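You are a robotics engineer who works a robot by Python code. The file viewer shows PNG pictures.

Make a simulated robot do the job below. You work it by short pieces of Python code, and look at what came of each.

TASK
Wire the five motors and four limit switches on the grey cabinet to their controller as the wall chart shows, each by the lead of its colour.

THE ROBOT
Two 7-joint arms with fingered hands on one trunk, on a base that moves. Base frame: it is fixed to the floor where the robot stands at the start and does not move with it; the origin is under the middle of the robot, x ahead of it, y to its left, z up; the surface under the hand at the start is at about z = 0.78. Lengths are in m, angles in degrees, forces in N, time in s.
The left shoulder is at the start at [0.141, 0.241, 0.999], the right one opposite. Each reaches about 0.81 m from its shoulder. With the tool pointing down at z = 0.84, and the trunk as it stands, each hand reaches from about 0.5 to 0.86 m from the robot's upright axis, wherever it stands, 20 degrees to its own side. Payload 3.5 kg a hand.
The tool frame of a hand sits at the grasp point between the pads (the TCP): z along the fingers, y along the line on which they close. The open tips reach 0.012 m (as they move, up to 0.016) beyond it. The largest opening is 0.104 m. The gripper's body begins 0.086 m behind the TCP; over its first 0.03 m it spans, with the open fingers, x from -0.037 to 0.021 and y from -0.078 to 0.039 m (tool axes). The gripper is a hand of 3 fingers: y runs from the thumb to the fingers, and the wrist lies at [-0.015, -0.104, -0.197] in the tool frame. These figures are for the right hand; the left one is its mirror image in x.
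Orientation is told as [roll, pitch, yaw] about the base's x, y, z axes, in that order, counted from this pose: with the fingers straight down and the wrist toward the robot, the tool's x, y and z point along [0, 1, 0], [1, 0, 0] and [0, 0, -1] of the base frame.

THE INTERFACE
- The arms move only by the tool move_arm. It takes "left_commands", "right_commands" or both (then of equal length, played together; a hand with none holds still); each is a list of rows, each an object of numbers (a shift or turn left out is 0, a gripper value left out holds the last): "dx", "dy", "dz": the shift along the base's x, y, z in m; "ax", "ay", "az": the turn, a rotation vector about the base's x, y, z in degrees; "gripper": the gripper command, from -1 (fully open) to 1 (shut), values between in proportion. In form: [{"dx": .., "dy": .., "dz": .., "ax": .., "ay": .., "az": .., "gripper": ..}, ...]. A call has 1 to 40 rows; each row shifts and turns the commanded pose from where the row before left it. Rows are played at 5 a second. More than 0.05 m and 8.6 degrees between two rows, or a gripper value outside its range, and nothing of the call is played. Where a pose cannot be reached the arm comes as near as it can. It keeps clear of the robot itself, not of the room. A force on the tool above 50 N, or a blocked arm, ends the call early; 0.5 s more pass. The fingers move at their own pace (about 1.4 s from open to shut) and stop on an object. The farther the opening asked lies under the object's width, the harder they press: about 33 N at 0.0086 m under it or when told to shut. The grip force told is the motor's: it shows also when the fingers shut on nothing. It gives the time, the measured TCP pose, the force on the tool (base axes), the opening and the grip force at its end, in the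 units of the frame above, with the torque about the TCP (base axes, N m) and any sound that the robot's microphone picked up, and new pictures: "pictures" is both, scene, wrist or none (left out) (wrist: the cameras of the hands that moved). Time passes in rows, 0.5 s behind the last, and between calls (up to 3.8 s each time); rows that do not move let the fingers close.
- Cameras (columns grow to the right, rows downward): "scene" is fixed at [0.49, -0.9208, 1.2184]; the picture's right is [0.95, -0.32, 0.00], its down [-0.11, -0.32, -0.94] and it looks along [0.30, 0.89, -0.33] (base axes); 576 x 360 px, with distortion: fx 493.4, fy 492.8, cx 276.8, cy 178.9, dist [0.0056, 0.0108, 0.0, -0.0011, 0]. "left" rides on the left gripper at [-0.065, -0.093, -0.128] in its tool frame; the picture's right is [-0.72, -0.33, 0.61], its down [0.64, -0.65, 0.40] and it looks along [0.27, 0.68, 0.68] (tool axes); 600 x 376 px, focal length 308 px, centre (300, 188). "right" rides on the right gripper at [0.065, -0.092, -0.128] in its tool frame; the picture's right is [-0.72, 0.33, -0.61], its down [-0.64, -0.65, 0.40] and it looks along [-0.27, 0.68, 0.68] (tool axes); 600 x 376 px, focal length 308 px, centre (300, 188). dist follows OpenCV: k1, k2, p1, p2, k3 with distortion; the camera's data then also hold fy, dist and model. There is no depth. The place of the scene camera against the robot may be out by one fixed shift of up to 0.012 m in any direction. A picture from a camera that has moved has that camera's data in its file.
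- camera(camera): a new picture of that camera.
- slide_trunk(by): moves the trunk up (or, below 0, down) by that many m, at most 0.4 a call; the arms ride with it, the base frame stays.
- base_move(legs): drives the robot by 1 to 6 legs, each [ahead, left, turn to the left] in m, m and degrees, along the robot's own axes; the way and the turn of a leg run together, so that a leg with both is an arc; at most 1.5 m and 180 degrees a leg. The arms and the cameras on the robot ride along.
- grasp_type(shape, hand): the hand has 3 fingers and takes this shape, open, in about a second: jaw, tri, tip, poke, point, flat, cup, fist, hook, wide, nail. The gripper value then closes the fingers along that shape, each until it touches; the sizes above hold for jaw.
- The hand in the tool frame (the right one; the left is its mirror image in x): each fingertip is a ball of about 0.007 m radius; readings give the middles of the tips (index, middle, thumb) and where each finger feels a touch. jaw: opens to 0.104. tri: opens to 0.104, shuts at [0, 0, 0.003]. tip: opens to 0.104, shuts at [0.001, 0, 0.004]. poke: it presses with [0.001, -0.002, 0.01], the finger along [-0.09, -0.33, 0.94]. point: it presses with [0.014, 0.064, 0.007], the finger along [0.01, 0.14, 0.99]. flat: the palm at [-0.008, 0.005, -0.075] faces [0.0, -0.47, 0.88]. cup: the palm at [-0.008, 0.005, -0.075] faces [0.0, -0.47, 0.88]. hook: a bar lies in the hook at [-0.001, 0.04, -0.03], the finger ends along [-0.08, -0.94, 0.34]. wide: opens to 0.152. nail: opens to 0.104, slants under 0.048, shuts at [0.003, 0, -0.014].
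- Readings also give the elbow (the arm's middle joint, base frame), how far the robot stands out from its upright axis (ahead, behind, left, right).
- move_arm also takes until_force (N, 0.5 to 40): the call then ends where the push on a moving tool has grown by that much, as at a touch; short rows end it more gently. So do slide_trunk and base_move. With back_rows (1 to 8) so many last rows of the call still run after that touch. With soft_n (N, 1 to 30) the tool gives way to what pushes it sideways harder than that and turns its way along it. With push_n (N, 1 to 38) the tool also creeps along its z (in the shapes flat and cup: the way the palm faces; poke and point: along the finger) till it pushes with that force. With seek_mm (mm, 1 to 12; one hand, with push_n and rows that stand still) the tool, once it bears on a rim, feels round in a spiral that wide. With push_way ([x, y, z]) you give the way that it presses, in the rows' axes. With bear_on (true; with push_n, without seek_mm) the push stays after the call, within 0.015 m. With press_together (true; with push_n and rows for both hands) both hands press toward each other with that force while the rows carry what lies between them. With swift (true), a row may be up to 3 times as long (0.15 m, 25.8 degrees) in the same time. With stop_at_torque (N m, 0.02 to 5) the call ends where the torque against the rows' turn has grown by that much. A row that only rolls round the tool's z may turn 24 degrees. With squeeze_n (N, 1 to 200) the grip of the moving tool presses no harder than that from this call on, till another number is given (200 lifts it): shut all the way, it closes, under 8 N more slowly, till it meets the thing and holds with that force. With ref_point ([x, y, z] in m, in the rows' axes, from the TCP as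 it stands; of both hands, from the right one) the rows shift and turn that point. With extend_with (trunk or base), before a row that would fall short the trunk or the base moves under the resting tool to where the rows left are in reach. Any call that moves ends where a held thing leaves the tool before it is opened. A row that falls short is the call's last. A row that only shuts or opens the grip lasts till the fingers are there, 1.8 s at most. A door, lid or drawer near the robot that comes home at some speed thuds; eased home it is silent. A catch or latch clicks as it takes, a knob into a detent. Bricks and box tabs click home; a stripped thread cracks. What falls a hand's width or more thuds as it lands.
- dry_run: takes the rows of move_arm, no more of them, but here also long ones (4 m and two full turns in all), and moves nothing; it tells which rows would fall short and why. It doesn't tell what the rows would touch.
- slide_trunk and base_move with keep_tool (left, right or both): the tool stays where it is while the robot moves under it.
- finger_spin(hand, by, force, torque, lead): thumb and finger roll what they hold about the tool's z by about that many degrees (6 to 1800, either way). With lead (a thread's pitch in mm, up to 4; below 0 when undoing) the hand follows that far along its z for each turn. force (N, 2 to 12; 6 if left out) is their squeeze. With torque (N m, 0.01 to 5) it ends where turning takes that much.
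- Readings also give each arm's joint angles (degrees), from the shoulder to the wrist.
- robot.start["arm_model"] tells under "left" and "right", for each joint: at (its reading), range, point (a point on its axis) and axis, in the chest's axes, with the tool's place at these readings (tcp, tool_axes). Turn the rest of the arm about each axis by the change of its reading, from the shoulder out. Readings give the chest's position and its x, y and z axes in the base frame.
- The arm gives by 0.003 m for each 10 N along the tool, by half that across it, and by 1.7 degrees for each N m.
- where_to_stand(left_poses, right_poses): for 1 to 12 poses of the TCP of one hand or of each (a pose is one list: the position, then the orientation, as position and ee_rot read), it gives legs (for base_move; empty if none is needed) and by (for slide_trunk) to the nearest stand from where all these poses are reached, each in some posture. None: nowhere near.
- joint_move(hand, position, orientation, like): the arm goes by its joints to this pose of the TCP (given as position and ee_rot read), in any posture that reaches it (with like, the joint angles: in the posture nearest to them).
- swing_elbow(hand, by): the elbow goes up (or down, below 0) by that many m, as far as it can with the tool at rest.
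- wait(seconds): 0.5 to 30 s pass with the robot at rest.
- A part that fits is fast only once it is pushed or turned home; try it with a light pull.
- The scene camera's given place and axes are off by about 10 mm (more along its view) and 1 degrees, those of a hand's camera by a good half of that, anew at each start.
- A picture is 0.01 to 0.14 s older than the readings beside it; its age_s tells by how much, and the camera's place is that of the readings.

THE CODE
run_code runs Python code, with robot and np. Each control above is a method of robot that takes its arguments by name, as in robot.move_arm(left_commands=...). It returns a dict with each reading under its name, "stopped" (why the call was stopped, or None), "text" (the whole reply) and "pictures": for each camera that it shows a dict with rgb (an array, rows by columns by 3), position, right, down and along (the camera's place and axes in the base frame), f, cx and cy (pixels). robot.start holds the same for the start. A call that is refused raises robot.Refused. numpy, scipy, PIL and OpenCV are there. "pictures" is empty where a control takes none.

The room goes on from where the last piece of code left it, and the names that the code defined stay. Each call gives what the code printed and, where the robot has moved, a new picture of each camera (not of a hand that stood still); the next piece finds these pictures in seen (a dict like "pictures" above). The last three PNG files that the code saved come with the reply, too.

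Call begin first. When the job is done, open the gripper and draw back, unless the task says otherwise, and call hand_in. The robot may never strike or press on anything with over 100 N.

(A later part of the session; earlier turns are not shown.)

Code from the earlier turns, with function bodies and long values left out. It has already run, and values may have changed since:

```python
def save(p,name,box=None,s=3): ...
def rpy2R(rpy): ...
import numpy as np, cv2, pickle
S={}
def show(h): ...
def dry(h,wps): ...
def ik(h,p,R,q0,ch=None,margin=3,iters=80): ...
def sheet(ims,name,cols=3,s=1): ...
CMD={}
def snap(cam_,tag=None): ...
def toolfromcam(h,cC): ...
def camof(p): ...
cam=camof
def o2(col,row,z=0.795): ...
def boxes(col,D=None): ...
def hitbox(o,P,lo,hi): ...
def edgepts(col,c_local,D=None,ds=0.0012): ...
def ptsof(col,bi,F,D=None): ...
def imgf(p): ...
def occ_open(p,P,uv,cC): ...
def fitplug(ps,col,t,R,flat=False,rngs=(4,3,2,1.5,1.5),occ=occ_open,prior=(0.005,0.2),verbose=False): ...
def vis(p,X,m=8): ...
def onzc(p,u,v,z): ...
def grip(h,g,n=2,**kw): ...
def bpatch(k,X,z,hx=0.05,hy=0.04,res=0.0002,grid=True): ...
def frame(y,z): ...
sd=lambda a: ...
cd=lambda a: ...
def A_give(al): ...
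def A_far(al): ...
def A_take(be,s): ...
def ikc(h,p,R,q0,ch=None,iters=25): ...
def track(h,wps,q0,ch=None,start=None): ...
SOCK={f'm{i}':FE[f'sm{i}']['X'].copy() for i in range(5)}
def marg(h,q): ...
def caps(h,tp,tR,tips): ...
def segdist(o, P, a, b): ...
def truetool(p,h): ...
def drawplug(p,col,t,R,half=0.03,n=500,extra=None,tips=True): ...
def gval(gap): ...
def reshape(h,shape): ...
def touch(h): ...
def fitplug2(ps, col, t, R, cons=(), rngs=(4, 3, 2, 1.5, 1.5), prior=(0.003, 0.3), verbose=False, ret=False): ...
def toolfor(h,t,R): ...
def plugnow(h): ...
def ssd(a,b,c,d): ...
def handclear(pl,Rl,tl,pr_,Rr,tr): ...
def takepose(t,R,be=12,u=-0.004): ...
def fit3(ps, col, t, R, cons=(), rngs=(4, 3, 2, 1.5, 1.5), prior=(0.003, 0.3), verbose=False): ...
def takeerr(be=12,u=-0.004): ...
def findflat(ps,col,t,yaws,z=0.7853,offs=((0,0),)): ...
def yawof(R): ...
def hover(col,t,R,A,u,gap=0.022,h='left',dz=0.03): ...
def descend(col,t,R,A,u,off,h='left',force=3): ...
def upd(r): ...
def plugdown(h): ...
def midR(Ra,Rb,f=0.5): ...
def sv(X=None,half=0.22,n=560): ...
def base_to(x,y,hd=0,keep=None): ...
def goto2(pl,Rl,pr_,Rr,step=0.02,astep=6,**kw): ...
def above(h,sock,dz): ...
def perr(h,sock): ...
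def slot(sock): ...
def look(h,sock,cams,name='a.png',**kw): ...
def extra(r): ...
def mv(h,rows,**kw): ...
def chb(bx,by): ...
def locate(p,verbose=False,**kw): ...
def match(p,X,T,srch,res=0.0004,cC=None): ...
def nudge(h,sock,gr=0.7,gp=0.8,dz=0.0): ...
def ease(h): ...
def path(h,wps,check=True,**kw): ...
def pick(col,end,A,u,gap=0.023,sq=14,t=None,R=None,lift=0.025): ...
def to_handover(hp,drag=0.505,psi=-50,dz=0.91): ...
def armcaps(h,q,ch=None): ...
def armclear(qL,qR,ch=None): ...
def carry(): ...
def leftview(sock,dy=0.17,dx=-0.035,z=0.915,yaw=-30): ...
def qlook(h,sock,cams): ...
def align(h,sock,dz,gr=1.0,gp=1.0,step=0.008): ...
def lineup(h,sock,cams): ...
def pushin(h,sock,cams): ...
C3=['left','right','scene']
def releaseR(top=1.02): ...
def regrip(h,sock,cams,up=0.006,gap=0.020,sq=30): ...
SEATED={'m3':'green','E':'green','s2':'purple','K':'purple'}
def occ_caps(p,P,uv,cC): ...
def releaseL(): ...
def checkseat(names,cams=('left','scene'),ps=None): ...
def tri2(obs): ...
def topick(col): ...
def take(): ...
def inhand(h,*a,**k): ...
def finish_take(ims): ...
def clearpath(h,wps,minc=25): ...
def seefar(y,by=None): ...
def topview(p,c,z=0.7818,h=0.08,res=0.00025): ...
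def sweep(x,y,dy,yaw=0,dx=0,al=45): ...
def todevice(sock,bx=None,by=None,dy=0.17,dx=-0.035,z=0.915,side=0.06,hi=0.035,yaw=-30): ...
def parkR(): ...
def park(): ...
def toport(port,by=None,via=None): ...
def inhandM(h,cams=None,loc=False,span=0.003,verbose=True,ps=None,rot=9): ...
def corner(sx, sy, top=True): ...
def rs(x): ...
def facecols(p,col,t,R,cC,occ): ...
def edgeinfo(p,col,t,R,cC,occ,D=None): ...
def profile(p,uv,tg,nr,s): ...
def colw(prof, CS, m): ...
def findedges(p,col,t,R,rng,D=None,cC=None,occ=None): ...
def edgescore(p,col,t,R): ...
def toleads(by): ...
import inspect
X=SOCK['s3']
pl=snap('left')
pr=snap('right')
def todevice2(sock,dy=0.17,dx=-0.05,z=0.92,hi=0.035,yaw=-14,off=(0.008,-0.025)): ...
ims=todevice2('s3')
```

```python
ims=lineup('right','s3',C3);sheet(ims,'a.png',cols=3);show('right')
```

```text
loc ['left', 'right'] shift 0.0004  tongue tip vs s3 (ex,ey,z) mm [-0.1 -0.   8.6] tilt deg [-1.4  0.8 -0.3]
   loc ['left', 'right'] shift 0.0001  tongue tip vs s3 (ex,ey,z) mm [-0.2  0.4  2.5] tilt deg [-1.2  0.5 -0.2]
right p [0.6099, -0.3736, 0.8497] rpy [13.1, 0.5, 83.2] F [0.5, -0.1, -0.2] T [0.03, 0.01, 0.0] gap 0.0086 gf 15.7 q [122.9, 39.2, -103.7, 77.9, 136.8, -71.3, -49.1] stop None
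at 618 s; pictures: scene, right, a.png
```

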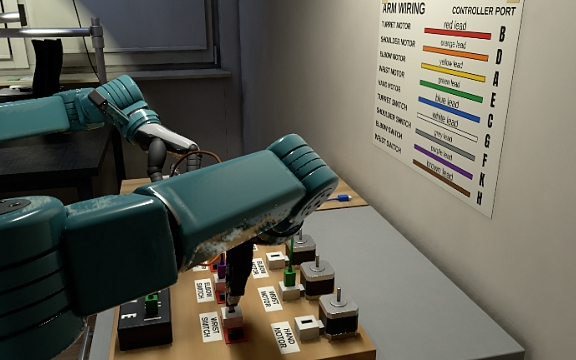

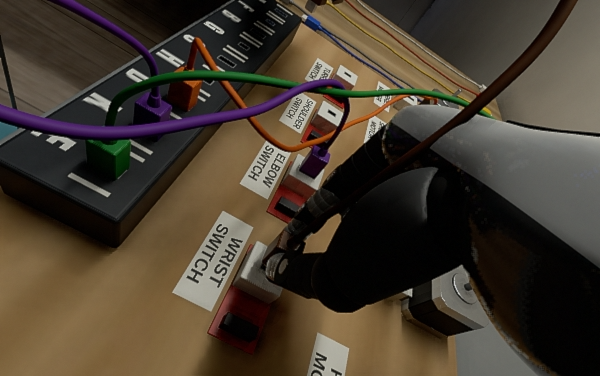

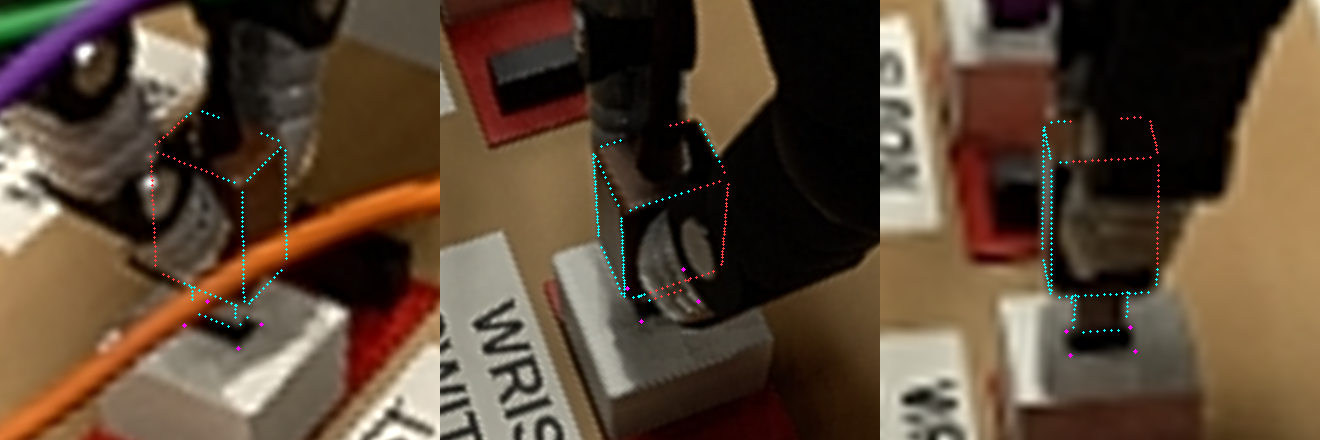

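```python
i2,ok=pushin('right','s3',C3);sheet(i2,'a.png',cols=3);print(ok)
```

```text
right p [0.6107, -0.3739, 0.8438] rpy [13.1, 0.5, 83.2] F [-0.4, -0.7, 0.9] T [-0.01, 0.04, 0.02] gap 0.0086 gf 14.9 q [122.0, 39.0, -103.5, 77.6, 136.4, -71.0, -49.4] stop stopped in row 9 (right hand): the force on the tool changed by as much as was asked; the commanded pose now lies on the row's line, as far along as the tool got
   loc ['left', 'right'] shift 0.0001  tongue tip vs s3 (ex,ey,z) mm [ 0.1  1.6 -4.2] tilt deg [-0.2  2.1 -1. ]
right p [0.6128, -0.373, 0.8409] rpy [13.0, 0.4, 83.0] F [-0.1, -1.7, 11.0] T [-0.08, 0.02, 0.04] gap 0.0089 gf 15.8 q [121.4, 38.9, -103.2, 77.3, 136.1, -70.8, -49.6] stop None
   loc ['left', 'right'] shift 0.0001  tongue tip vs s3 (ex,ey,z) mm [-0.1  0.4 -4.8] tilt deg [-3.5  4.7 -1.1]
  extra {'heard': 'snap'}
right p [0.6097, -0.3723, 0.8374] rpy [12.8, 0.4, 83.0] F [-1.1, -1.8, 2.0] T [0.01, 0.0, 0.0] gap 0.0094 gf 15.5 q [121.0, 39.6, -102.8, 78.4, 135.4, -70.2, -49.2] stop stopped in row 7 (right hand): the force on the tool changed by as much as was asked; the commanded pose now lies on the row's line, as far along as the tool got
   loc ['left', 'right'] shift 0.0001  tongue tip vs s3 (ex,ey,z) mm [ 0.2 -0.2 -8. ] tilt deg [-3.2 -0.5 -0.8]
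SNAP
True
at 625 s; pictures: scene, right, a.png
```

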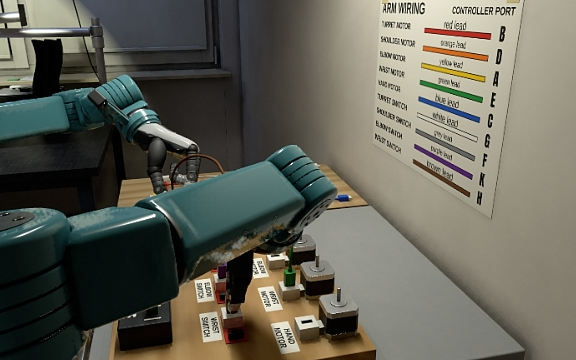

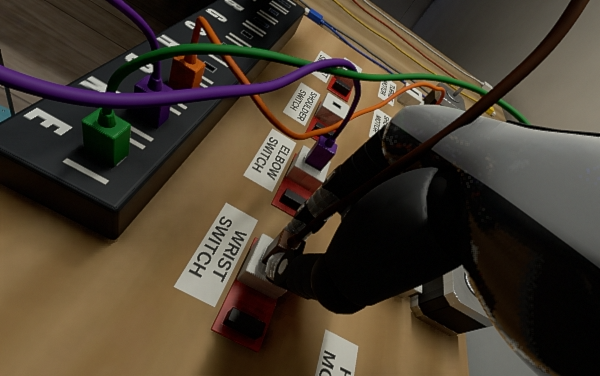

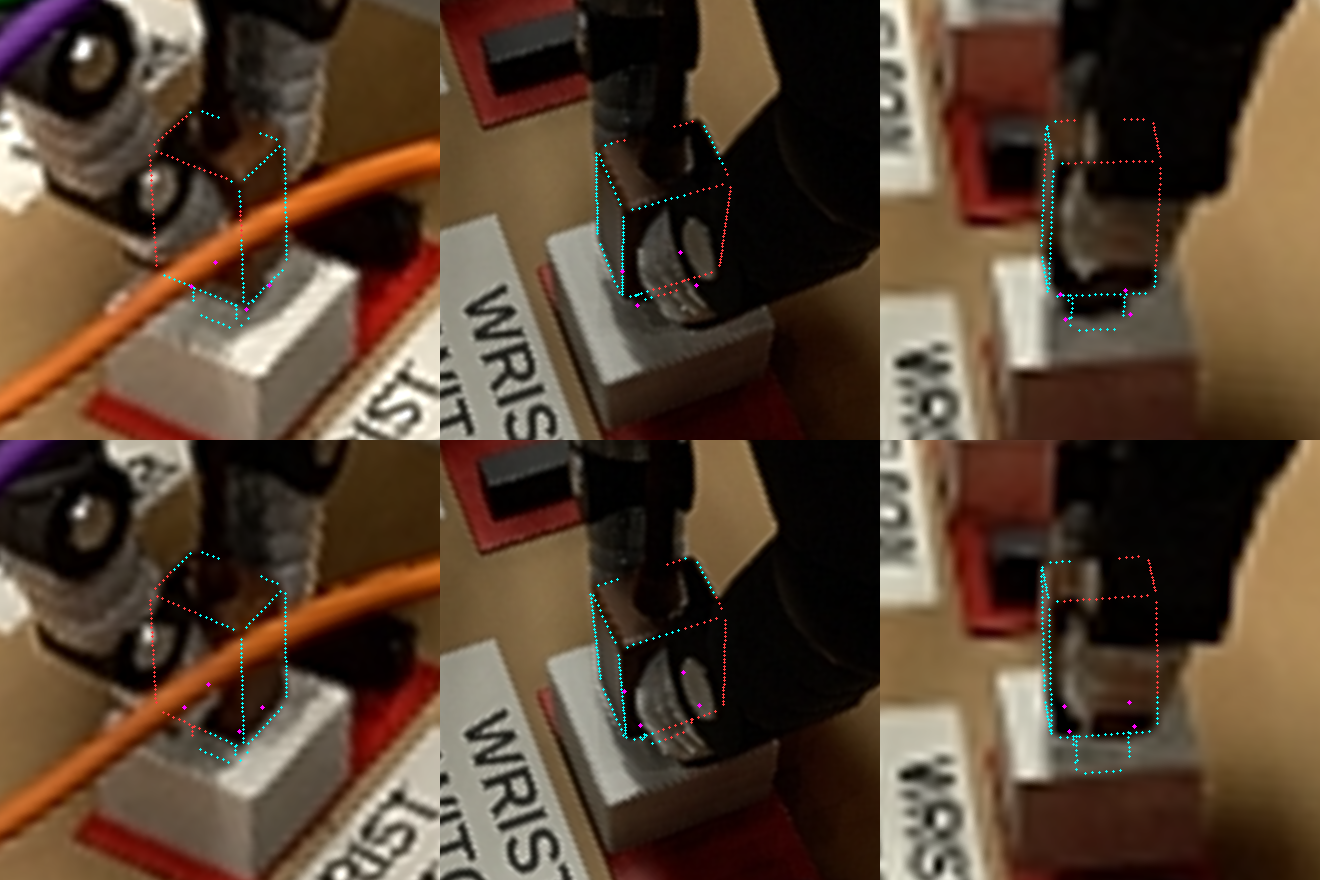

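```python
SEATED['s3']='brown'
ims=releaseR(1.03);sheet(ims,'a.png',cols=2)
```

```text
right p [0.6097, -0.3723, 0.8374] rpy [12.8, 0.4, 83.0] F [-1.1, -1.8, 2.0] T [0.01, 0.0, 0.0] gap 0.0094 gf 15.5 q [121.0, 39.6, -102.8, 78.4, 135.4, -70.2, -49.2] stop None
right p [0.6367, -0.3737, 0.8955] rpy [13.3, 0.1, 83.0] F [0.2, -0.3, 0.9] T [0.02, 0.01, 0.03] gap 0.021 gf 0.1 q [123.7, 33.3, -99.6, 64.4, 138.0, -80.5, -50.6] stop None
locate left 15 med err 0.075 [-0.  -0.9  0.3] [-0.11  0.19 -0.01]
locate right 23 med err 0.095 [ 0.4 -0.3  0.4] [ 0.04  0.08 -0.04]
brown n [38, 79] med 0.33 inl 92 shift [[0.0, 0.0, -0.0], [-0.0, -0.0, 0.0]]
  in-hand change mm [ 0.4 -0.2 -0.2] deg(plug axes) [ 2.1 -0.5 -1.5] tips in plug [ -5.3 -11.7   1.3] [-3.3 13.7  2. ]
right p [0.6352, -0.3766, 1.027] rpy [13.3, 0.2, 83.0] F [0.8, 0.5, 0.7] T [0.0, 0.02, -0.02] gap 0.021 gf 0.1 q [134.9, 24.7, -95.1, 46.0, 141.1, -98.1, -47.1] stop None
at 636 s; pictures: scene, right, b.png, a.png
```

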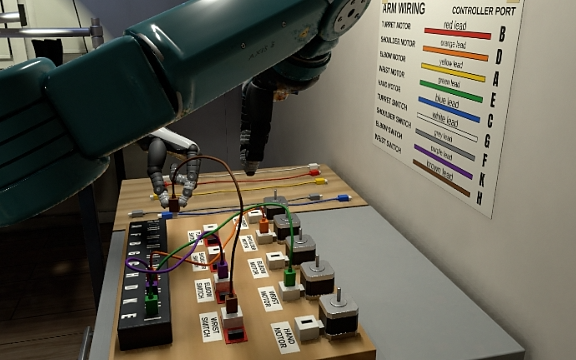

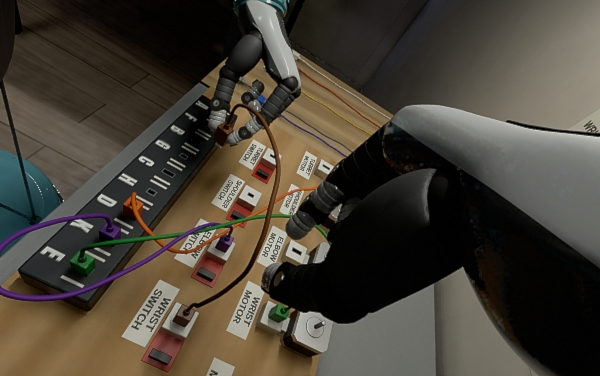

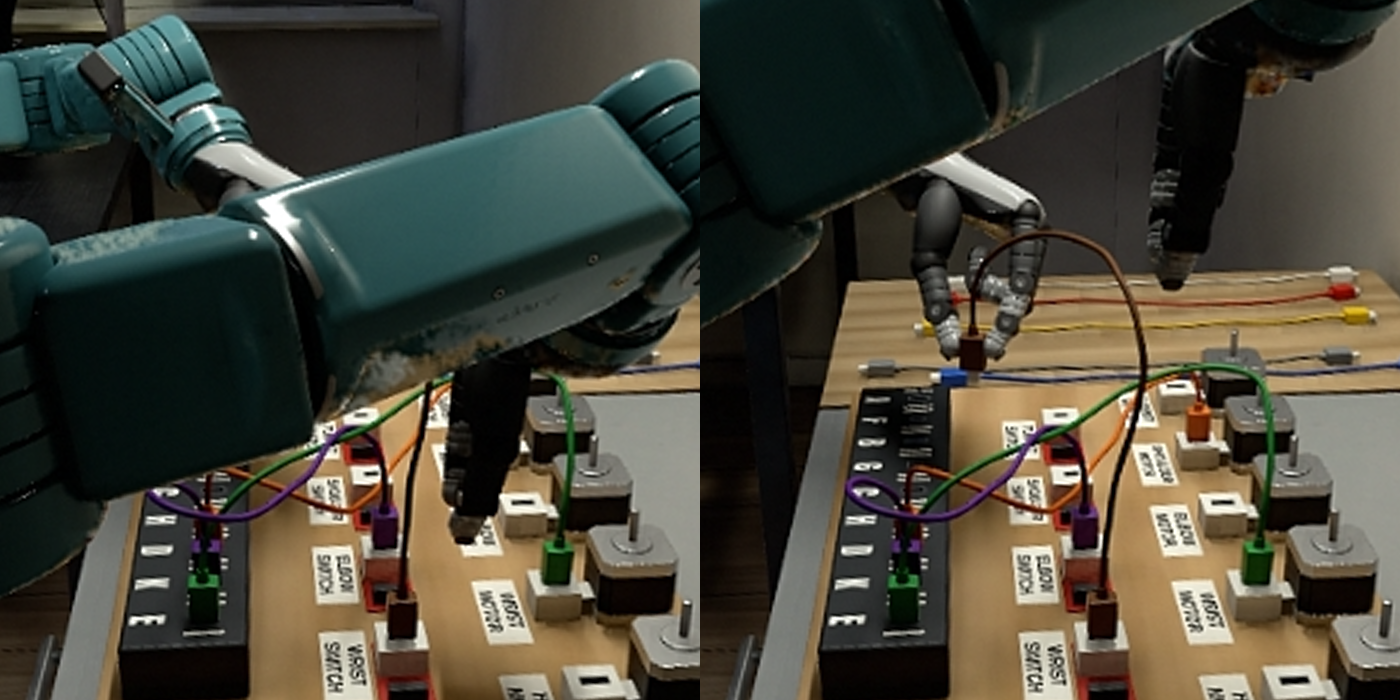

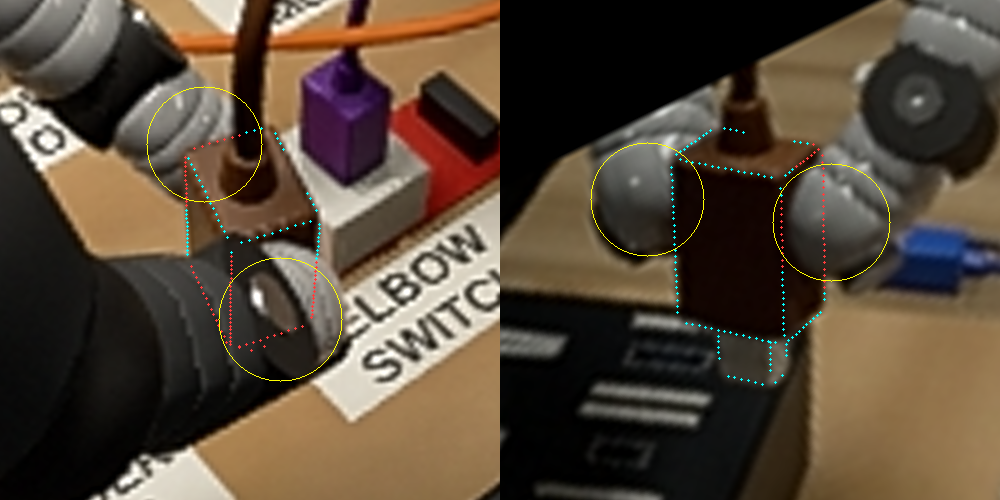

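```python
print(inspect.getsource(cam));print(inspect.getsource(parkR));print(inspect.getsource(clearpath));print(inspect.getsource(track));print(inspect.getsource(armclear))
cp=np.array([0.065,-0.092,-0.128]);cR=np.array([[-0.72,0.33,-0.61],[-0.64,-0.65,0.40],[-0.27,0.68,0.68]]).T
def rview(X,rpy,uv=(200,170),d=0.22):
    R=rpy2R(rpy);v=R@cR@np.array([(uv[0]-300)/308,(uv[1]-188)/308,1]);v/=np.linalg.norm(v)
    c=X-v*d;return c-R@cp,R,c
X=SOCK['H']+[0,0,0.01]
for rpy in([0,-20,0],[0,-10,0],[0,0,0],[0,-10,15],[0,-20,15],[0,-30,15],[0,-10,30],[0,0,30],[20,-10,15],[-20,-10,15]):
    for uv in((200,170),(220,100)):
        p_,R_,c=rview(X,rpy,uv,0.24);print(rpy,uv,'tcp',(p_-X).round(3),'cam',(c-X).round(3),'wrist',(p_+R_@[-0.015,-0.104,-0.197]-X).round(3))
```

```text
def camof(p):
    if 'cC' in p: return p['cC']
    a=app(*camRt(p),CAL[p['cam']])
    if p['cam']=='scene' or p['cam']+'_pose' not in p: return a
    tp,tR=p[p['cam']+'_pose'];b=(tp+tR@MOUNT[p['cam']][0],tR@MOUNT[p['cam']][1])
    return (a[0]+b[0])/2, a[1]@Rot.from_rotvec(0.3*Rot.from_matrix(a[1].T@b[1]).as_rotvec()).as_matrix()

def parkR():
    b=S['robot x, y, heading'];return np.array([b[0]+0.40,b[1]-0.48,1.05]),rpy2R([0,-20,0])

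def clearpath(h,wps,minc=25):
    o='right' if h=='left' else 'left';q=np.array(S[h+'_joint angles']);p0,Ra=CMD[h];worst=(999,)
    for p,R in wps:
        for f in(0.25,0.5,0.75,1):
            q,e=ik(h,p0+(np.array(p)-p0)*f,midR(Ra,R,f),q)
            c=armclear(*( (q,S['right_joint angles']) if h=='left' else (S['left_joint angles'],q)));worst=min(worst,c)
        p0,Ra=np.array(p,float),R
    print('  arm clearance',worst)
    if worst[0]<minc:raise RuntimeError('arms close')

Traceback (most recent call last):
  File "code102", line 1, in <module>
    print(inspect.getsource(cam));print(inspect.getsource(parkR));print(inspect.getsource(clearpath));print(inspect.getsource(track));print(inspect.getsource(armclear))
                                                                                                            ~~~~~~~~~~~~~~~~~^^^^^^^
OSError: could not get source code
at 636 s; pictures: none, as the robot has not moved
```

```python
cp_=np.array([0.065,-0.092,-0.128]);cR_=np.array([[-0.72,0.33,-0.61],[-0.64,-0.65,0.40],[-0.27,0.68,0.68]]).T
def rview(X,rpy,uv=(200,170),d=0.22):
    R=rpy2R(rpy);v=R@cR_@np.array([(uv[0]-300)/308,(uv[1]-188)/308,1]);v/=np.linalg.norm(v)
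    c=X-v*d;return c-R@cp_,R,c
X=SOCK['H']+[0,0,0.01]
for rpy in([0,-20,0],[0,-10,0],[0,0,0],[0,-10,15],[0,-20,15],[0,-30,15],[0,-10,30],[0,0,30],[20,-10,15],[-20,-10,15]):
    for uv in((200,170),(220,100)):
        p_,R_,c=rview(X,rpy,uv,0.24);print(rpy,uv,'tcp',(p_-X).round(3),'cam',(c-X).round(3),'wrist',(p_+R_@[-0.015,-0.104,-0.197]-X).round(3))
print(S['robot x, y, heading'],S.get('chest'),[k for k in S])
```

```text
[0, -20, 0] (200, 170) tcp [-0.068 -0.065  0.047] cam [-0.198 -0.     0.136] wrist [-0.233 -0.08   0.196]
[0, -20, 0] (220, 100) tcp [-0.09  -0.087  0.004] cam [-0.22  -0.022  0.093] wrist [-0.255 -0.102  0.154]
[0, -10, 0] (200, 170) tcp [-0.059 -0.065  0.058] cam [-0.171 -0.     0.168] wrist [-0.195 -0.08   0.234]
[0, -10, 0] (220, 100) tcp [-0.088 -0.087  0.02 ] cam [-0.201 -0.022  0.13 ] wrist [-0.224 -0.102  0.196]
[0, 0, 0] (200, 170) tcp [-0.048 -0.065  0.067] cam [-0.14  -0.     0.195] wrist [-0.152 -0.08   0.264]
[0, 0, 0] (220, 100) tcp [-0.083 -0.087  0.035] cam [-0.175 -0.022  0.163] wrist [-0.187 -0.102  0.232]
[0, -10, 15] (200, 170) tcp [-0.04  -0.078  0.058] cam [-0.165 -0.045  0.168] wrist [-0.168 -0.128  0.234]
[0, -10, 15] (220, 100) tcp [-0.062 -0.107  0.02 ] cam [-0.188 -0.074  0.13 ] wrist [-0.19  -0.157  0.196]
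[0, -20, 15] (200, 170) tcp [-0.048 -0.081  0.047] cam [-0.191 -0.051  0.136] wrist [-0.204 -0.138  0.196]
[0, -20, 15] (220, 100) tcp [-0.064 -0.108  0.004] cam [-0.207 -0.079  0.093] wrist [-0.22  -0.165  0.154]
[0, -30, 15] (200, 170) tcp [-0.055 -0.082  0.034] cam [-0.211 -0.057  0.099] wrist [-0.234 -0.146  0.153]
[0, -30, 15] (220, 100) tcp [-0.064 -0.108 -0.012] cam [-0.219 -0.082  0.053] wrist [-0.242 -0.171  0.107]
[0, -10, 30] (200, 170) tcp [-0.018 -0.086  0.058] cam [-0.148 -0.086  0.168] wrist [-0.129 -0.167  0.234]
[0, -10, 30] (220, 100) tcp [-0.032 -0.12   0.02 ] cam [-0.163 -0.12   0.13 ] wrist [-0.143 -0.201  0.196]
[0, 0, 30] (200, 170) tcp [-0.009 -0.08   0.067] cam [-0.121 -0.07   0.195] wrist [-0.091 -0.145  0.264]
[0, 0, 30] (220, 100) tcp [-0.028 -0.117  0.035] cam [-0.14  -0.107  0.163] wrist [-0.111 -0.182  0.232]
[20, -10, 15] (200, 170) tcp [-0.03  -0.095  0.032] cam [-0.146 -0.109  0.156] wrist [-0.138 -0.209  0.191]
[20, -10, 15] (220, 100) tcp [-0.055 -0.112 -0.012] cam [-0.171 -0.125  0.112] wrist [-0.163 -0.225  0.147]
[-20, -10, 15] (200, 170) tcp [-0.05  -0.053  0.076] cam [-0.181  0.02   0.157] wrist [-0.194 -0.037  0.245]
[-20, -10, 15] (220, 100) tcp [-0.071 -0.092  0.047] cam [-0.202 -0.018  0.128] wrist [-0.216 -0.076  0.216]
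[0.029, -0.2112, -0.3] None ['stopped', 'time_s', 'left_position', 'left_ee_rot', 'left_contact_force', 'left_torque', 'left_finger_gap', 'left_grasp_force', 'left_shape', 'left_fingertips', 'left_joint angles', 'left_elbow', 'right_position', 'right_ee_rot', 'right_contact_force', 'right_torque', 'right_finger_gap', 'right_grasp_force', 'right_shape', 'right_fingertips', 'right_joint angles', 'right_elbow', 'trunk travel left (down, up)', 'robot x, y, heading', 'stands out', 'chest position', 'chest axes', 'arm_model', 'text', "right joints allow a turn about the tool's z of", "left joints allow a turn about the tool's z of", 'taken', 'left_mean force', 'right_mean force', 'stopped in row 5 (left hand)', 'stopped in row 10 (left hand)', 'stopped in row 8 (right hand)', 'stopped in row 10 (right hand)', 'heard', 'stopped in row 9 (left hand)', 'stopped in row 11 (left hand)', 'stopped in row 8 (left hand)', 'stopped in row 9 (right hand)', 'stopped in row 7 (right hand)', 'left_touch']
at 636 s; pictures: none, as the robot has not moved
```

```python
park()
ims=toport('H');sheet(ims,'a.png',cols=2)
```

```text
resync right [ 3.  -0.2 -6.3] [0.5638 0.0015 0.5052]
right p [0.432, -0.6914, 1.0437] rpy [0.6, -20.0, 0.3] F [0.1, -0.7, -0.2] T [0.01, 0.04, -0.02] gap 0.021 gf 0.1 q [152.3, 108.0, -74.8, 122.0, 95.7, -88.6, 14.4] stop None
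base [0.0045, -0.159, -0.4] None
left p [0.5794, -0.2166, 0.9201] rpy [-42.5, -2.3, -8.9] F [0.4, 0.4, -0.8] T [0.01, -0.02, -0.03] gap 0.0088 gf 13.5 q [104.8, 30.3, -74.8, 110.7, 60.0, -56.0, 91.6] stop None
brown n [43] med 0.39 inl 24 shift [[0.0, -0.0, -0.0]]
  in-hand change mm [-1.7 -1.5 -3. ] deg(plug axes) [ 1.   2.7 -1.2] tips in plug [ -1.1 -12.3   0.2] [-0.6 12.4  1.1]
left p [0.5179, -0.2621, 0.8833] rpy [-39.9, -0.7, -0.1] F [0.5, 0.3, 0.0] T [0.02, 0.01, 0.0] gap 0.009 gf 14.1 q [102.9, 19.3, -79.1, 121.1, 42.6, -74.9, 117.2] stop None
multi [10.8, 10.7, 10.5, 10.2, 9.5, 8.6, 8.4, 7.7, 7.1, 7.1, 6.9, 6.4, 5.9] moved [0.4 2.  3.3] [-2.5 -0.5  1.6]
brown n [31, 70] med 0.27 inl 84 shift [[-0.0, -0.0, -0.0], [0.1, 0.0, 0.1]]
  in-hand change mm [ 0. -0.  0.] deg(plug axes) [-0.2  0.1  0. ] tips in plug [ -4.8 -10.1   1.2] [-4.6 13.7  1.9]
locate left 10 med err 0.087 [-0.2 -0.9  0.1] [-0.28  0.03  0.  ]
brown n [31, 66] med 0.28 inl 82 shift [[-0.0, -0.0, -0.0], [0.0, 0.0, 0.1]]
  in-hand change mm [-0. -0.  0.] deg(plug axes) [ 0.   0.  -0.3] tips in plug [ -4.7 -10.1   1.2] [-4.7 13.6  1.9]
  tongue tip vs H (ex,ey,z) mm [ 1.2 -0.6 22.2] tilt deg [0.2 1.6 2.5]
at 649 s; pictures: scene, right, left, b.png, a.png
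```

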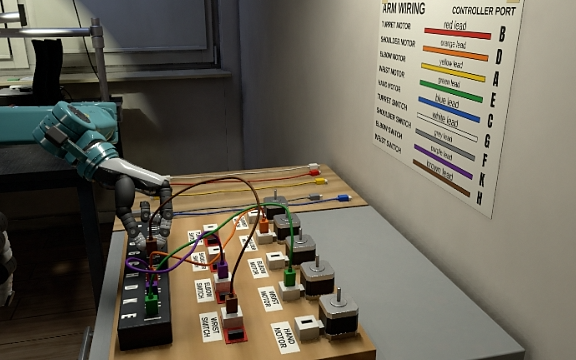

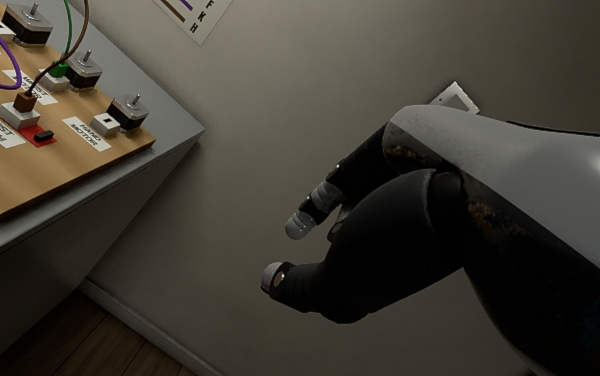

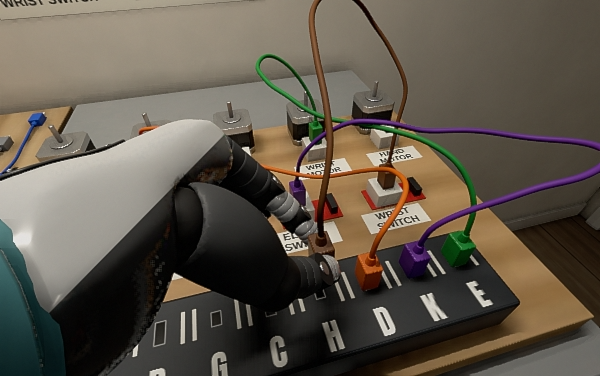

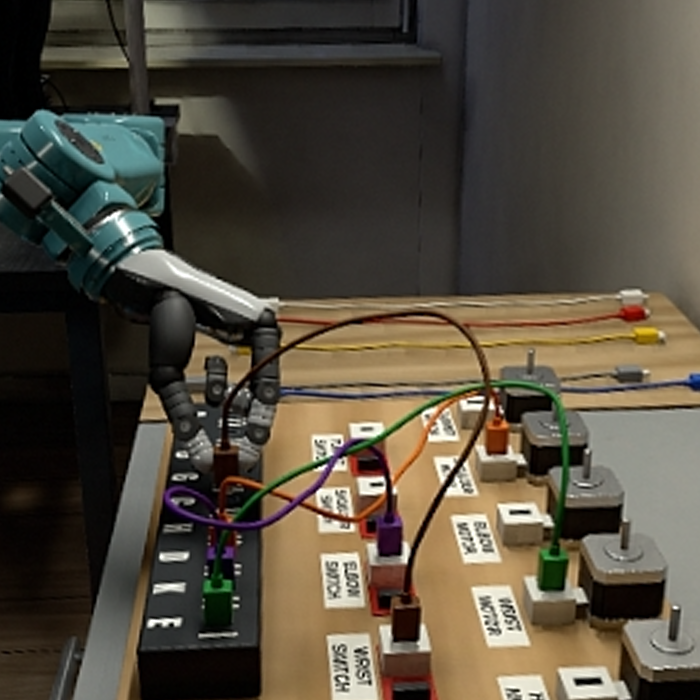

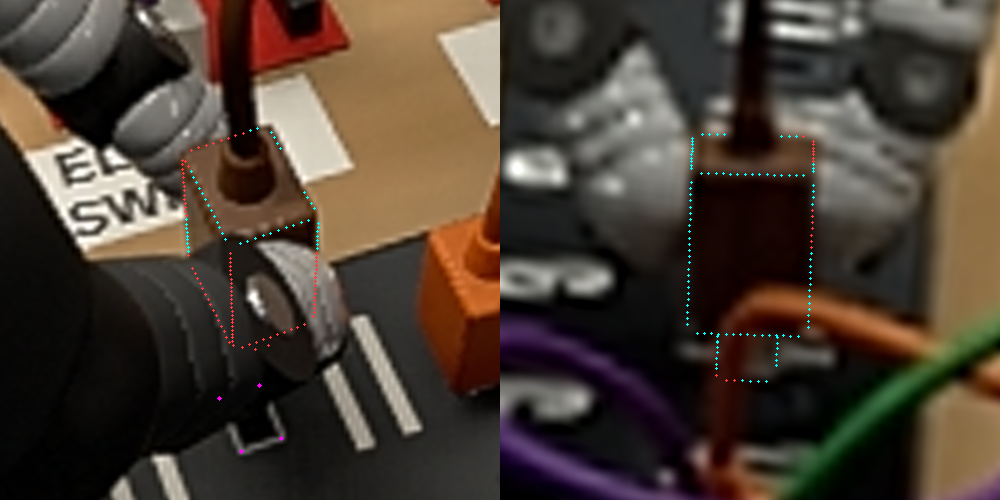

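```python
X=SOCK['H']+[0,0,0.012];res=[]
q0=np.array(S['right_joint angles'])
import itertools,time
t0=time.time()
for ro,pi,ya,uv,d in itertools.product((0,20,40),(-30,-15,0),(0,20,40),((200,170),(200,100),(130,170)),(0.24,0.30)):
    p_,R_,c=rview(X,[ro,pi,ya],uv,d)
    if p_[0]>0.445 or p_[2]<0.85:continue
    v=X-c;el=np.degrees(np.arcsin(-v[2]/np.linalg.norm(v)));az=np.degrees(np.arctan2(v[1],v[0]))
    if el>45:continue
    q,e=ik('right',p_,R_,q0)
    res.append((e,ro,pi,ya,uv,d,p_.round(3),c.round(3),round(el),round(az),q.round(0),armclear(S['left_joint angles'],q)))
res.sort(key=lambda r:np.max(r[0]))
for r in res[:25]:print(r)
print(len(res),time.time()-t0)
```

```text
(np.float64(1.0978881015933776e-05), 0, 0, 20, (200, 100), 0.3, array([ 0.442, -0.405,  0.932]), array([ 0.334, -0.376,  1.06 ]), 45, 31, array([141.,  77., -90., 141.,  92., -77.,  46.]), (124, 14, 14))
(np.float64(0.0016147326511055423), 20, -15, 20, (200, 100), 0.3, array([ 0.443, -0.428,  0.859]), array([ 0.319, -0.455,  0.972]), 24, 44, array([ 142.,  106., -117.,  141.,   92.,  -44.,   19.]), (148, 3, 1))
(np.float64(0.011999441981081035), 40, 0, 0, (200, 170), 0.3, array([ 0.434, -0.391,  0.896]), array([ 0.342, -0.423,  1.035]), 39, 42, array([ 134.,   99., -103.,  141.,   97.,  -48.,   55.]), (121, 3, 0))
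(np.float64(0.023042979529568474), 0, 0, 0, (200, 100), 0.24, array([ 0.441, -0.364,  0.889]), array([ 0.349, -0.299,  1.017]), 45, 11, array([126.,  59., -82., 141.,  80., -93.,  81.]), (33, 14, 14))
(np.float64(0.024368619059439194), 20, -30, 20, (200, 170), 0.3, array([ 0.443, -0.4  ,  0.882]), array([ 0.296, -0.436,  0.96 ]), 22, 38, array([ 146.,  110., -124.,  141.,   99.,  -31.,    4.]), (128, 3, 0))
(np.float64(0.029433165456014723), 20, 0, 0, (200, 100), 0.24, array([ 0.441, -0.372,  0.854]), array([ 0.349, -0.354,  0.996]), 38, 28, array([119.,  80., -89., 141.,  80., -63.,  69.]), (97, 14, 14))
(np.float64(0.03329968069562579), 0, 0, 0, (200, 100), 0.3, array([ 0.399, -0.372,  0.932]), array([ 0.307, -0.307,  1.06 ]), 45, 11, array([ 128.,   59.,  -69.,  141.,   95., -102.,   80.]), (71, 14, 14))
(np.float64(0.035470413094308394), 40, -15, 0, (200, 170), 0.3, array([ 0.425, -0.391,  0.873]), array([ 0.3  , -0.423,  0.984]), 27, 36, array([ 138.,  109., -119.,  141.,   99.,  -33.,   29.]), (130, 3, 0))
(np.float64(0.03972540445935362), 0, -15, 20, (200, 170), 0.3, array([ 0.436, -0.365,  0.939]), array([ 0.299, -0.346,  1.039]), 39, 20, array([128.,  74., -75., 141.,  88., -74.,  50.]), (102, 14, 9))
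(np.float64(0.0434212008552358), 20, 0, 0, (200, 100), 0.3, array([ 0.399, -0.394,  0.89 ]), array([ 0.307, -0.376,  1.033]), 38, 28, array([121.,  88., -79., 141.,  97., -70.,  59.]), (136, 14, 14))
(np.float64(0.04829711113256588), 0, -15, 20, (200, 100), 0.3, array([ 0.426, -0.411,  0.898]), array([ 0.289, -0.392,  0.998]), 30, 29, array([122.,  91., -80., 141.,  91., -62.,  31.]), (143, 3, 1))
(np.float64(0.05824946771504702), 0, -15, 0, (200, 170), 0.3, array([ 0.407, -0.332,  0.939]), array([ 0.285, -0.267,  1.039]), 39, 0, array([ 127.,   42.,  -66.,  141.,   86., -112.,   94.]), (40, 14, 10))
(np.float64(0.06869662418974669), 20, -15, 0, (200, 170), 0.3, array([ 0.415, -0.367,  0.911]), array([ 0.289, -0.35 ,  1.025]), 36, 20, array([117.,  84., -72., 141.,  91., -65.,  60.]), (112, 3, 0))
(np.float64(0.07087853172377127), 20, -30, 0, (130, 170), 0.3, array([ 0.43 , -0.414,  0.9  ]), array([ 0.279, -0.396,  0.978]), 26, 29, array([124., 109., -99., 141.,  94., -31.,  23.]), (165, 3, 0))
(np.float64(0.07162290632029321), 0, -15, 0, (200, 100), 0.24, array([ 0.433, -0.364,  0.868]), array([ 0.311, -0.299,  0.968]), 30, 9, array([116.,  55., -76., 141.,  70., -97.,  81.]), (21, 14, 14))
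(np.float64(0.07317692960865925), 0, -30, 20, (200, 100), 0.3, array([ 0.418, -0.414,  0.862]), array([ 0.261, -0.402,  0.927]), 15, 28, array([ 136.,  114., -117.,  141.,   96.,  -31.,   -6.]), (165, 3, 1))
(np.float64(0.08122419695180277), 20, -15, 0, (200, 100), 0.3, array([ 0.392, -0.394,  0.859]), array([ 0.267, -0.376,  0.972]), 24, 24, array([112., 103., -88., 141.,  96., -43.,  34.]), (152, 3, 0))
(np.float64(0.08871895873624239), 0, -30, 20, (200, 170), 0.3, array([ 0.417, -0.372,  0.908]), array([ 0.26 , -0.36 ,  0.973]), 24, 20, array([113.,  94., -76., 141.,  92., -45.,  24.]), (121, 3, 0))
(np.float64(0.09173274794071772), 0, -30, 0, (200, 170), 0.24, array([ 0.442, -0.331,  0.883]), array([ 0.298, -0.266,  0.948]), 24, 0, array([ 126.,   32.,  -90.,  141.,   59., -112.,  105.]), (-19, 14, 10))
(np.float64(0.09418248421630834), 0, -15, 0, (200, 100), 0.3, array([ 0.382, -0.372,  0.898]), array([ 0.26 , -0.307,  0.998]), 30, 9, array([ 116.,   53.,  -60.,  141.,   87., -109.,   81.]), (48, 14, 14))
(np.float64(0.10256962178299125), 0, -30, 0, (130, 170), 0.3, array([ 0.408, -0.375,  0.94 ]), array([ 0.264, -0.31 ,  1.004]), 31, 10, array([ 125.,   55.,  -61.,  141.,   81., -107.,   79.]), (66, 14, 14))
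(np.float64(0.10560396151359742), 20, -30, 0, (200, 170), 0.3, array([ 0.402, -0.367,  0.882]), array([ 0.251, -0.35 ,  0.96 ]), 22, 18, array([ 125.,  107., -107.,  141.,  100.,  -25.,   14.]), (131, 3, 0))
(np.float64(0.11243365704646345), 0, -30, 0, (200, 170), 0.3, array([ 0.387, -0.332,  0.908]), array([ 0.243, -0.267,  0.973]), 24, 0, array([ 144.,   21.,  -90.,  141.,   85., -112.,  119.]), (-17, 14, 9))
(np.float64(0.1460282366244367), 0, -30, 0, (200, 100), 0.3, array([ 0.373, -0.372,  0.862]), array([ 0.23 , -0.307,  0.927]), 15, 8, array([ 143.,    8., -108.,  141.,   82., -112.,  137.]), (9, 14, 10))
24 2.9470129013061523
at 649 s; pictures: none, as the robot has not moved
```

```python
res=[];sh=np.array([0.09,0,0])
qL,eL=ik('left',CMD['left'][0]+sh-[0,0,0.03],CMD['left'][1],np.array(S['left_joint angles']));print(qL.round(0),eL)
for ro,pi,ya,uv,d in itertools.product((0,20,40),(-30,-15,0),(0,20,40),((200,170),(200,100),(130,170)),(0.24,0.27,0.30)):
    p_,R_,c=rview(X,[ro,pi,ya],uv,d)
    if p_[0]>0.445 or p_[2]<0.86:continue
    v=X-c;el=np.degrees(np.arcsin(-v[2]/np.linalg.norm(v)));az=np.degrees(np.arctan2(v[1],v[0]))
    if el>42:continue
    q,e=ik('right',p_+sh,R_,q0)
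    if e<0.002:res.append((round(e,4),ro,pi,ya,uv,d,p_.round(3),c.round(3),round(el),round(az),q.round(0),armclear(qL,q)))
for r in res[:25]:print(r)
```

```text
[101.  18. -81. 102.  44. -61. 105.] 2.9367862006345737e-06
(np.float64(0.0009), 0, -15, 0, (200, 170), 0.27, array([ 0.43 , -0.331,  0.92 ]), array([ 0.308, -0.266,  1.02 ]), 39, 0, array([135.,  52., -96., 141.,  59., -86.,  91.]), (55, 14, 9))
(np.float64(0.0), 0, -15, 20, (200, 170), 0.3, array([ 0.436, -0.365,  0.939]), array([ 0.299, -0.346,  1.039]), 39, 20, array([139.,  69., -98., 137.,  70., -62.,  55.]), (91, 14, 2))
(np.float64(0.0001), 0, -15, 20, (200, 100), 0.3, array([ 0.426, -0.411,  0.898]), array([ 0.289, -0.392,  0.998]), 30, 29, array([ 138.,   81., -105.,  139.,   67.,  -55.,   47.]), (134, 14, 9))
(np.float64(0.0002), 20, -30, 20, (200, 170), 0.3, array([ 0.443, -0.4  ,  0.882]), array([ 0.296, -0.436,  0.96 ]), 22, 38, array([ 141.,   90., -125.,  133.,   73.,  -19.,   34.]), (125, 3, 0))
(np.float64(0.0), 20, 0, 0, (200, 100), 0.27, array([ 0.42 , -0.383,  0.872]), array([ 0.328, -0.365,  1.015]), 38, 28, array([ 134.,   75., -105.,  135.,   75.,  -59.,   72.]), (114, 14, 14))
(np.float64(0.0), 20, 0, 0, (200, 100), 0.3, array([ 0.399, -0.394,  0.89 ]), array([ 0.307, -0.376,  1.033]), 38, 28, array([ 135.,   80., -101.,  138.,   80.,  -62.,   69.]), (137, 14, 14))
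(np.float64(0.0001), 40, -15, 0, (200, 170), 0.3, array([ 0.425, -0.391,  0.873]), array([ 0.3  , -0.423,  0.984]), 27, 36, array([ 138.,   92., -123.,  136.,   66.,  -25.,   67.]), (124, 3, 0))
(np.float64(0.0), 40, 0, 0, (200, 170), 0.3, array([ 0.434, -0.391,  0.896]), array([ 0.342, -0.423,  1.035]), 39, 42, array([ 135.,   84., -109.,  128.,   93.,  -41.,   58.]), (124, 3, 0))
at 649 s; pictures: none, as the robot has not moved
```

```python
def rlook(port,rpy=(10,-8,10),uv=(200,100),d=0.28):
    p_,R_,c=rview(SOCK[port]+[0,0,0.012],list(rpy),uv,d);print('view tcp',p_.round(3),'cam',c.round(3))
    p0=CMD['right'][0]
    w=[(np.array([min(p_[0]-0.03,0.39),(p0[1]+p_[1])/2,max(0.96,p_[2])]),midR(CMD['right'][1],R_)),(p_,R_)]
    clearpath('right',w);path('right',w);upd(robot.wait(seconds=0.5));show('right')
base_to(-0.11,SOCK['H'][1]+0.11,keep='left');show('left')
rlook('H')
inhandM('left',C3,loc=True);ims=look('left','H',C3);sheet(ims,'a.png',cols=3)
```

```text
base [-0.1112, -0.1556, -0.3] None
left p [0.518, -0.2656, 0.8849] rpy [-39.8, -0.7, -0.4] F [0.0, -0.1, 0.0] T [-0.03, -0.03, 0.02] gap 0.009 gf 13.6 q [104.0, 16.5, -78.9, 95.2, 50.5, -59.2, 98.8] stop None
view tcp [ 0.428 -0.397  0.884] cam [ 0.313 -0.375  1.007]
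  arm clearance (120, 3, 1)
right p [0.4266, -0.3923, 0.8812] rpy [9.7, -8.0, 9.8] F [0.2, -0.9, 0.8] T [0.0, 0.0, 0.01] gap 0.021 gf 0.0 q [122.5, 73.1, -93.0, 130.8, 69.0, -58.6, 57.4] stop None
multi [9.7, 9.7, 9.6, 9.6, 9.6, 9.6, 9.6, 9.5, 9.5, 9.4, 9.2, 8.3, 7.7] moved [-0.6  0.2 -0. ] [-0.4  1.1 -0.1]
brown n [34, 81, 84] med 0.27 inl 173 shift [[0.0, -0.0, 0.0], [-0.0, 0.0, -0.0], [0.1, 0.0, 0.1]]
  in-hand change mm [-0.   0.1  0. ] deg(plug axes) [-0.9  0.  -0.6] tips in plug [-4.3 -9.6  1.8] [-2.8 14.4  2.8]
locate left 9 med err 0.067 [-1.  -0.8 -0.3] [-0.16  0.04 -0.01]
locate right 16 med err 0.15 [ 0.1 -1.3  0.3] [ 0.02 -0.08 -0.  ]
brown n [35, 84, 84] med 0.29 inl 166 shift [[0.0, -0.0, 0.0], [-0.0, 0.0, -0.0], [0.1, 0.0, 0.0]]
  in-hand change mm [-0.  0.  0.] deg(plug axes) [0.1 0.1 0.2] tips in plug [-4.3 -9.5  1.8] [-2.8 14.5  2.7]
  tongue tip vs H (ex,ey,z) mm [ 1.7 -4.9 23. ] tilt deg [-1.   0.9  3.3]
at 656 s; pictures: scene, right, left, a.png
```

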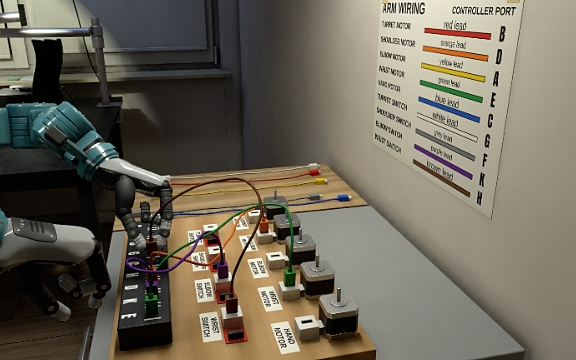

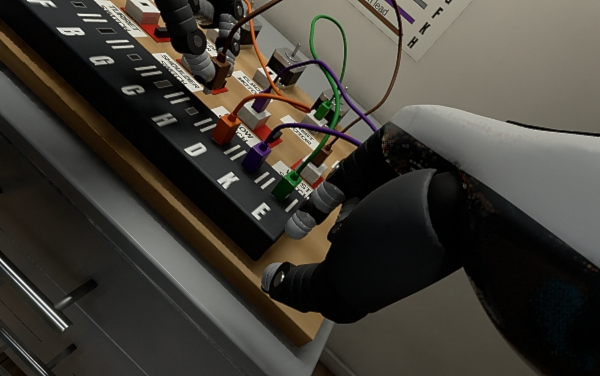

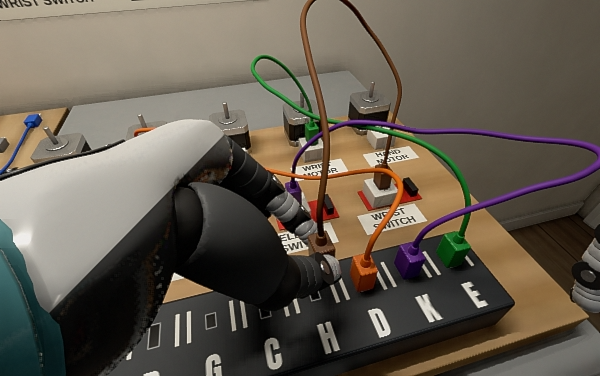

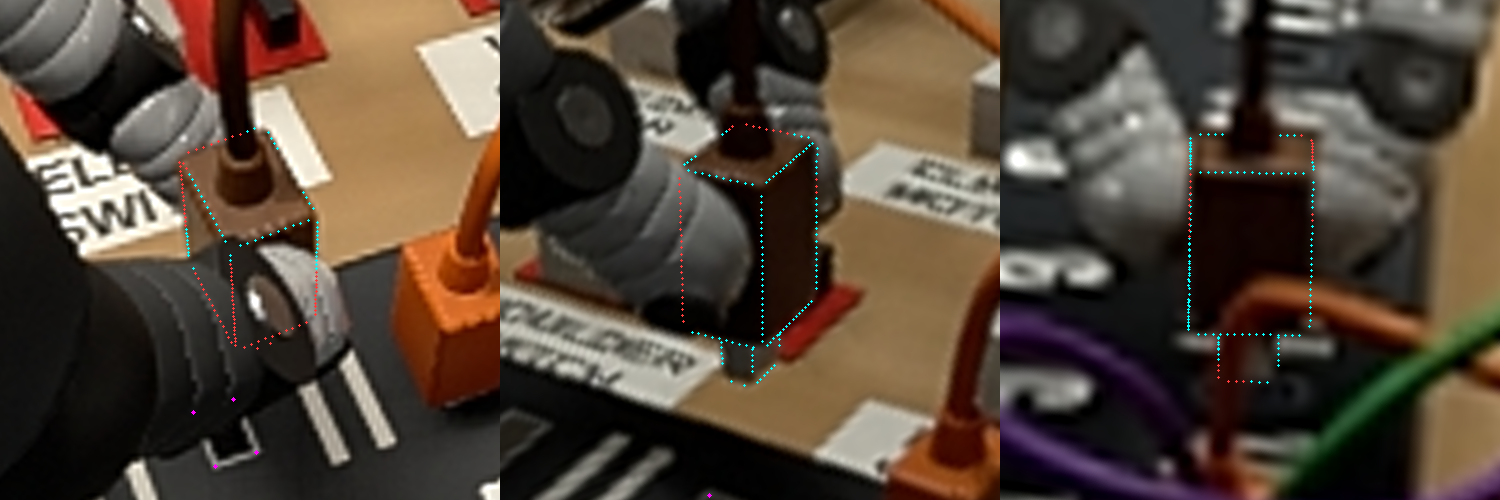

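```python
ims=lineup('left','H',C3);sheet(ims,'a.png',cols=3);show('left')
```

```text
loc ['left', 'right'] shift 0.0  tongue tip vs H (ex,ey,z) mm [0.5 2.1 7.7] tilt deg [ 0.7 -0.4 -0.8]
   loc ['left', 'right'] shift 0.0001  tongue tip vs H (ex,ey,z) mm [0.  0.  2.7] tilt deg [ 0.4 -0.6  0.7]
left p [0.515, -0.261, 0.8636] rpy [-39.1, -1.7, -3.7] F [0.0, -0.4, 0.4] T [-0.02, -0.03, -0.01] gap 0.0084 gf 13.1 q [101.5, 18.0, -80.0, 95.4, 49.9, -55.4, 94.8] stop None
at 658 s; pictures: scene, left, a.png
```

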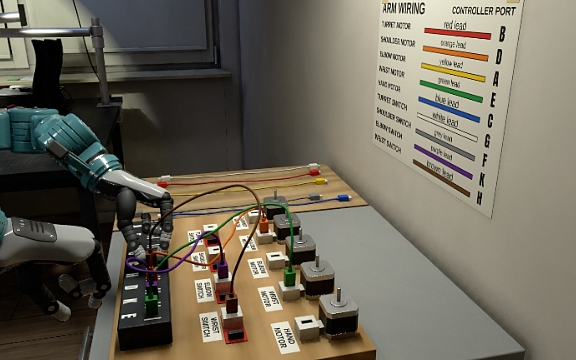

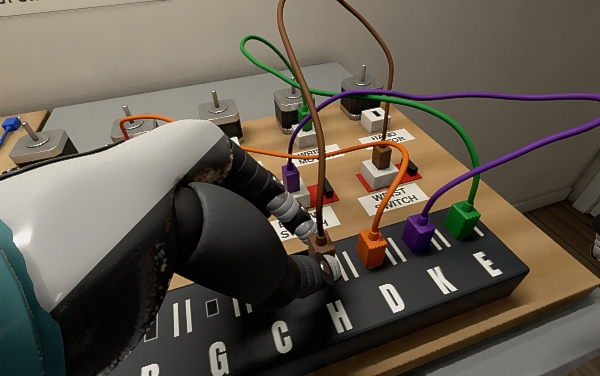

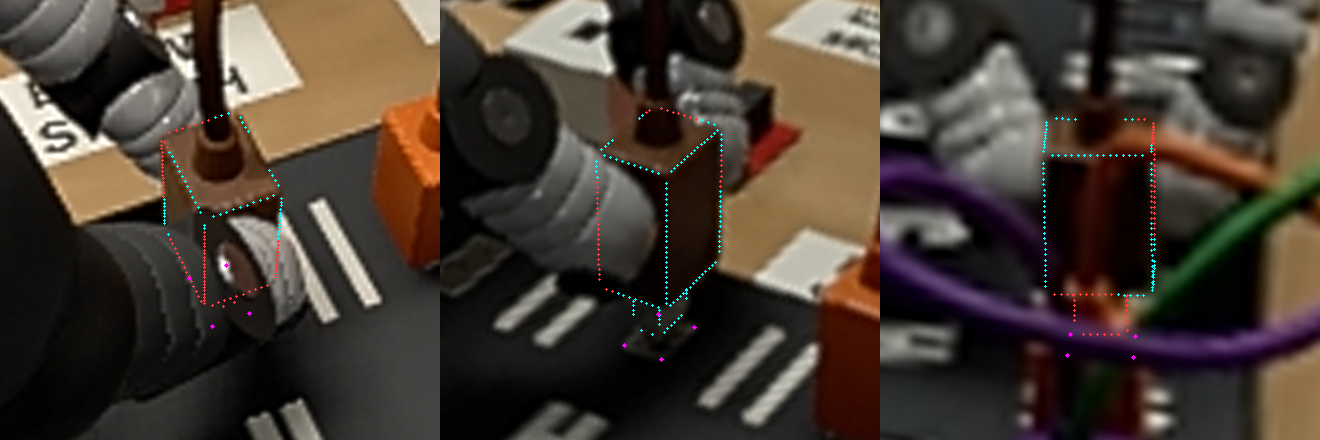

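```python
i2,ok=pushin('left','H',C3);sheet(i2,'a.png',cols=3);print(ok)
```

```text
left p [0.5146, -0.2617, 0.8605] rpy [-39.1, -1.8, -3.6] F [0.7, 0.8, 1.6] T [0.0, 0.02, -0.01] gap 0.0069 gf 30.4 q [100.9, 17.9, -80.0, 95.4, 49.2, -55.3, 94.9] stop stopped in row 10 (left hand): the force on the tool changed by as much as was asked; the commanded pose now lies on the row's line, as far along as the tool got
   loc ['left', 'right'] shift 0.0001  tongue tip vs H (ex,ey,z) mm [-0.7  0.5 -1. ] tilt deg [ 1.6  2.3 -0.1]
  extra {'heard': 'snap'}
left p [0.5166, -0.2622, 0.8522] rpy [-40.2, -3.3, -3.6] F [0.0, 2.0, 9.7] T [-0.02, 0.0, -0.03] gap 0.007 gf 30.5 q [98.8, 18.4, -80.0, 96.1, 45.6, -53.6, 96.0] stop None
   loc ['left', 'right'] shift 0.0001  tongue tip vs H (ex,ey,z) mm [-0.5  1.1 -8. ] tilt deg [ 3.   1.7 -1.2]
SNAP
True
at 665 s; pictures: scene, left, a.png
```

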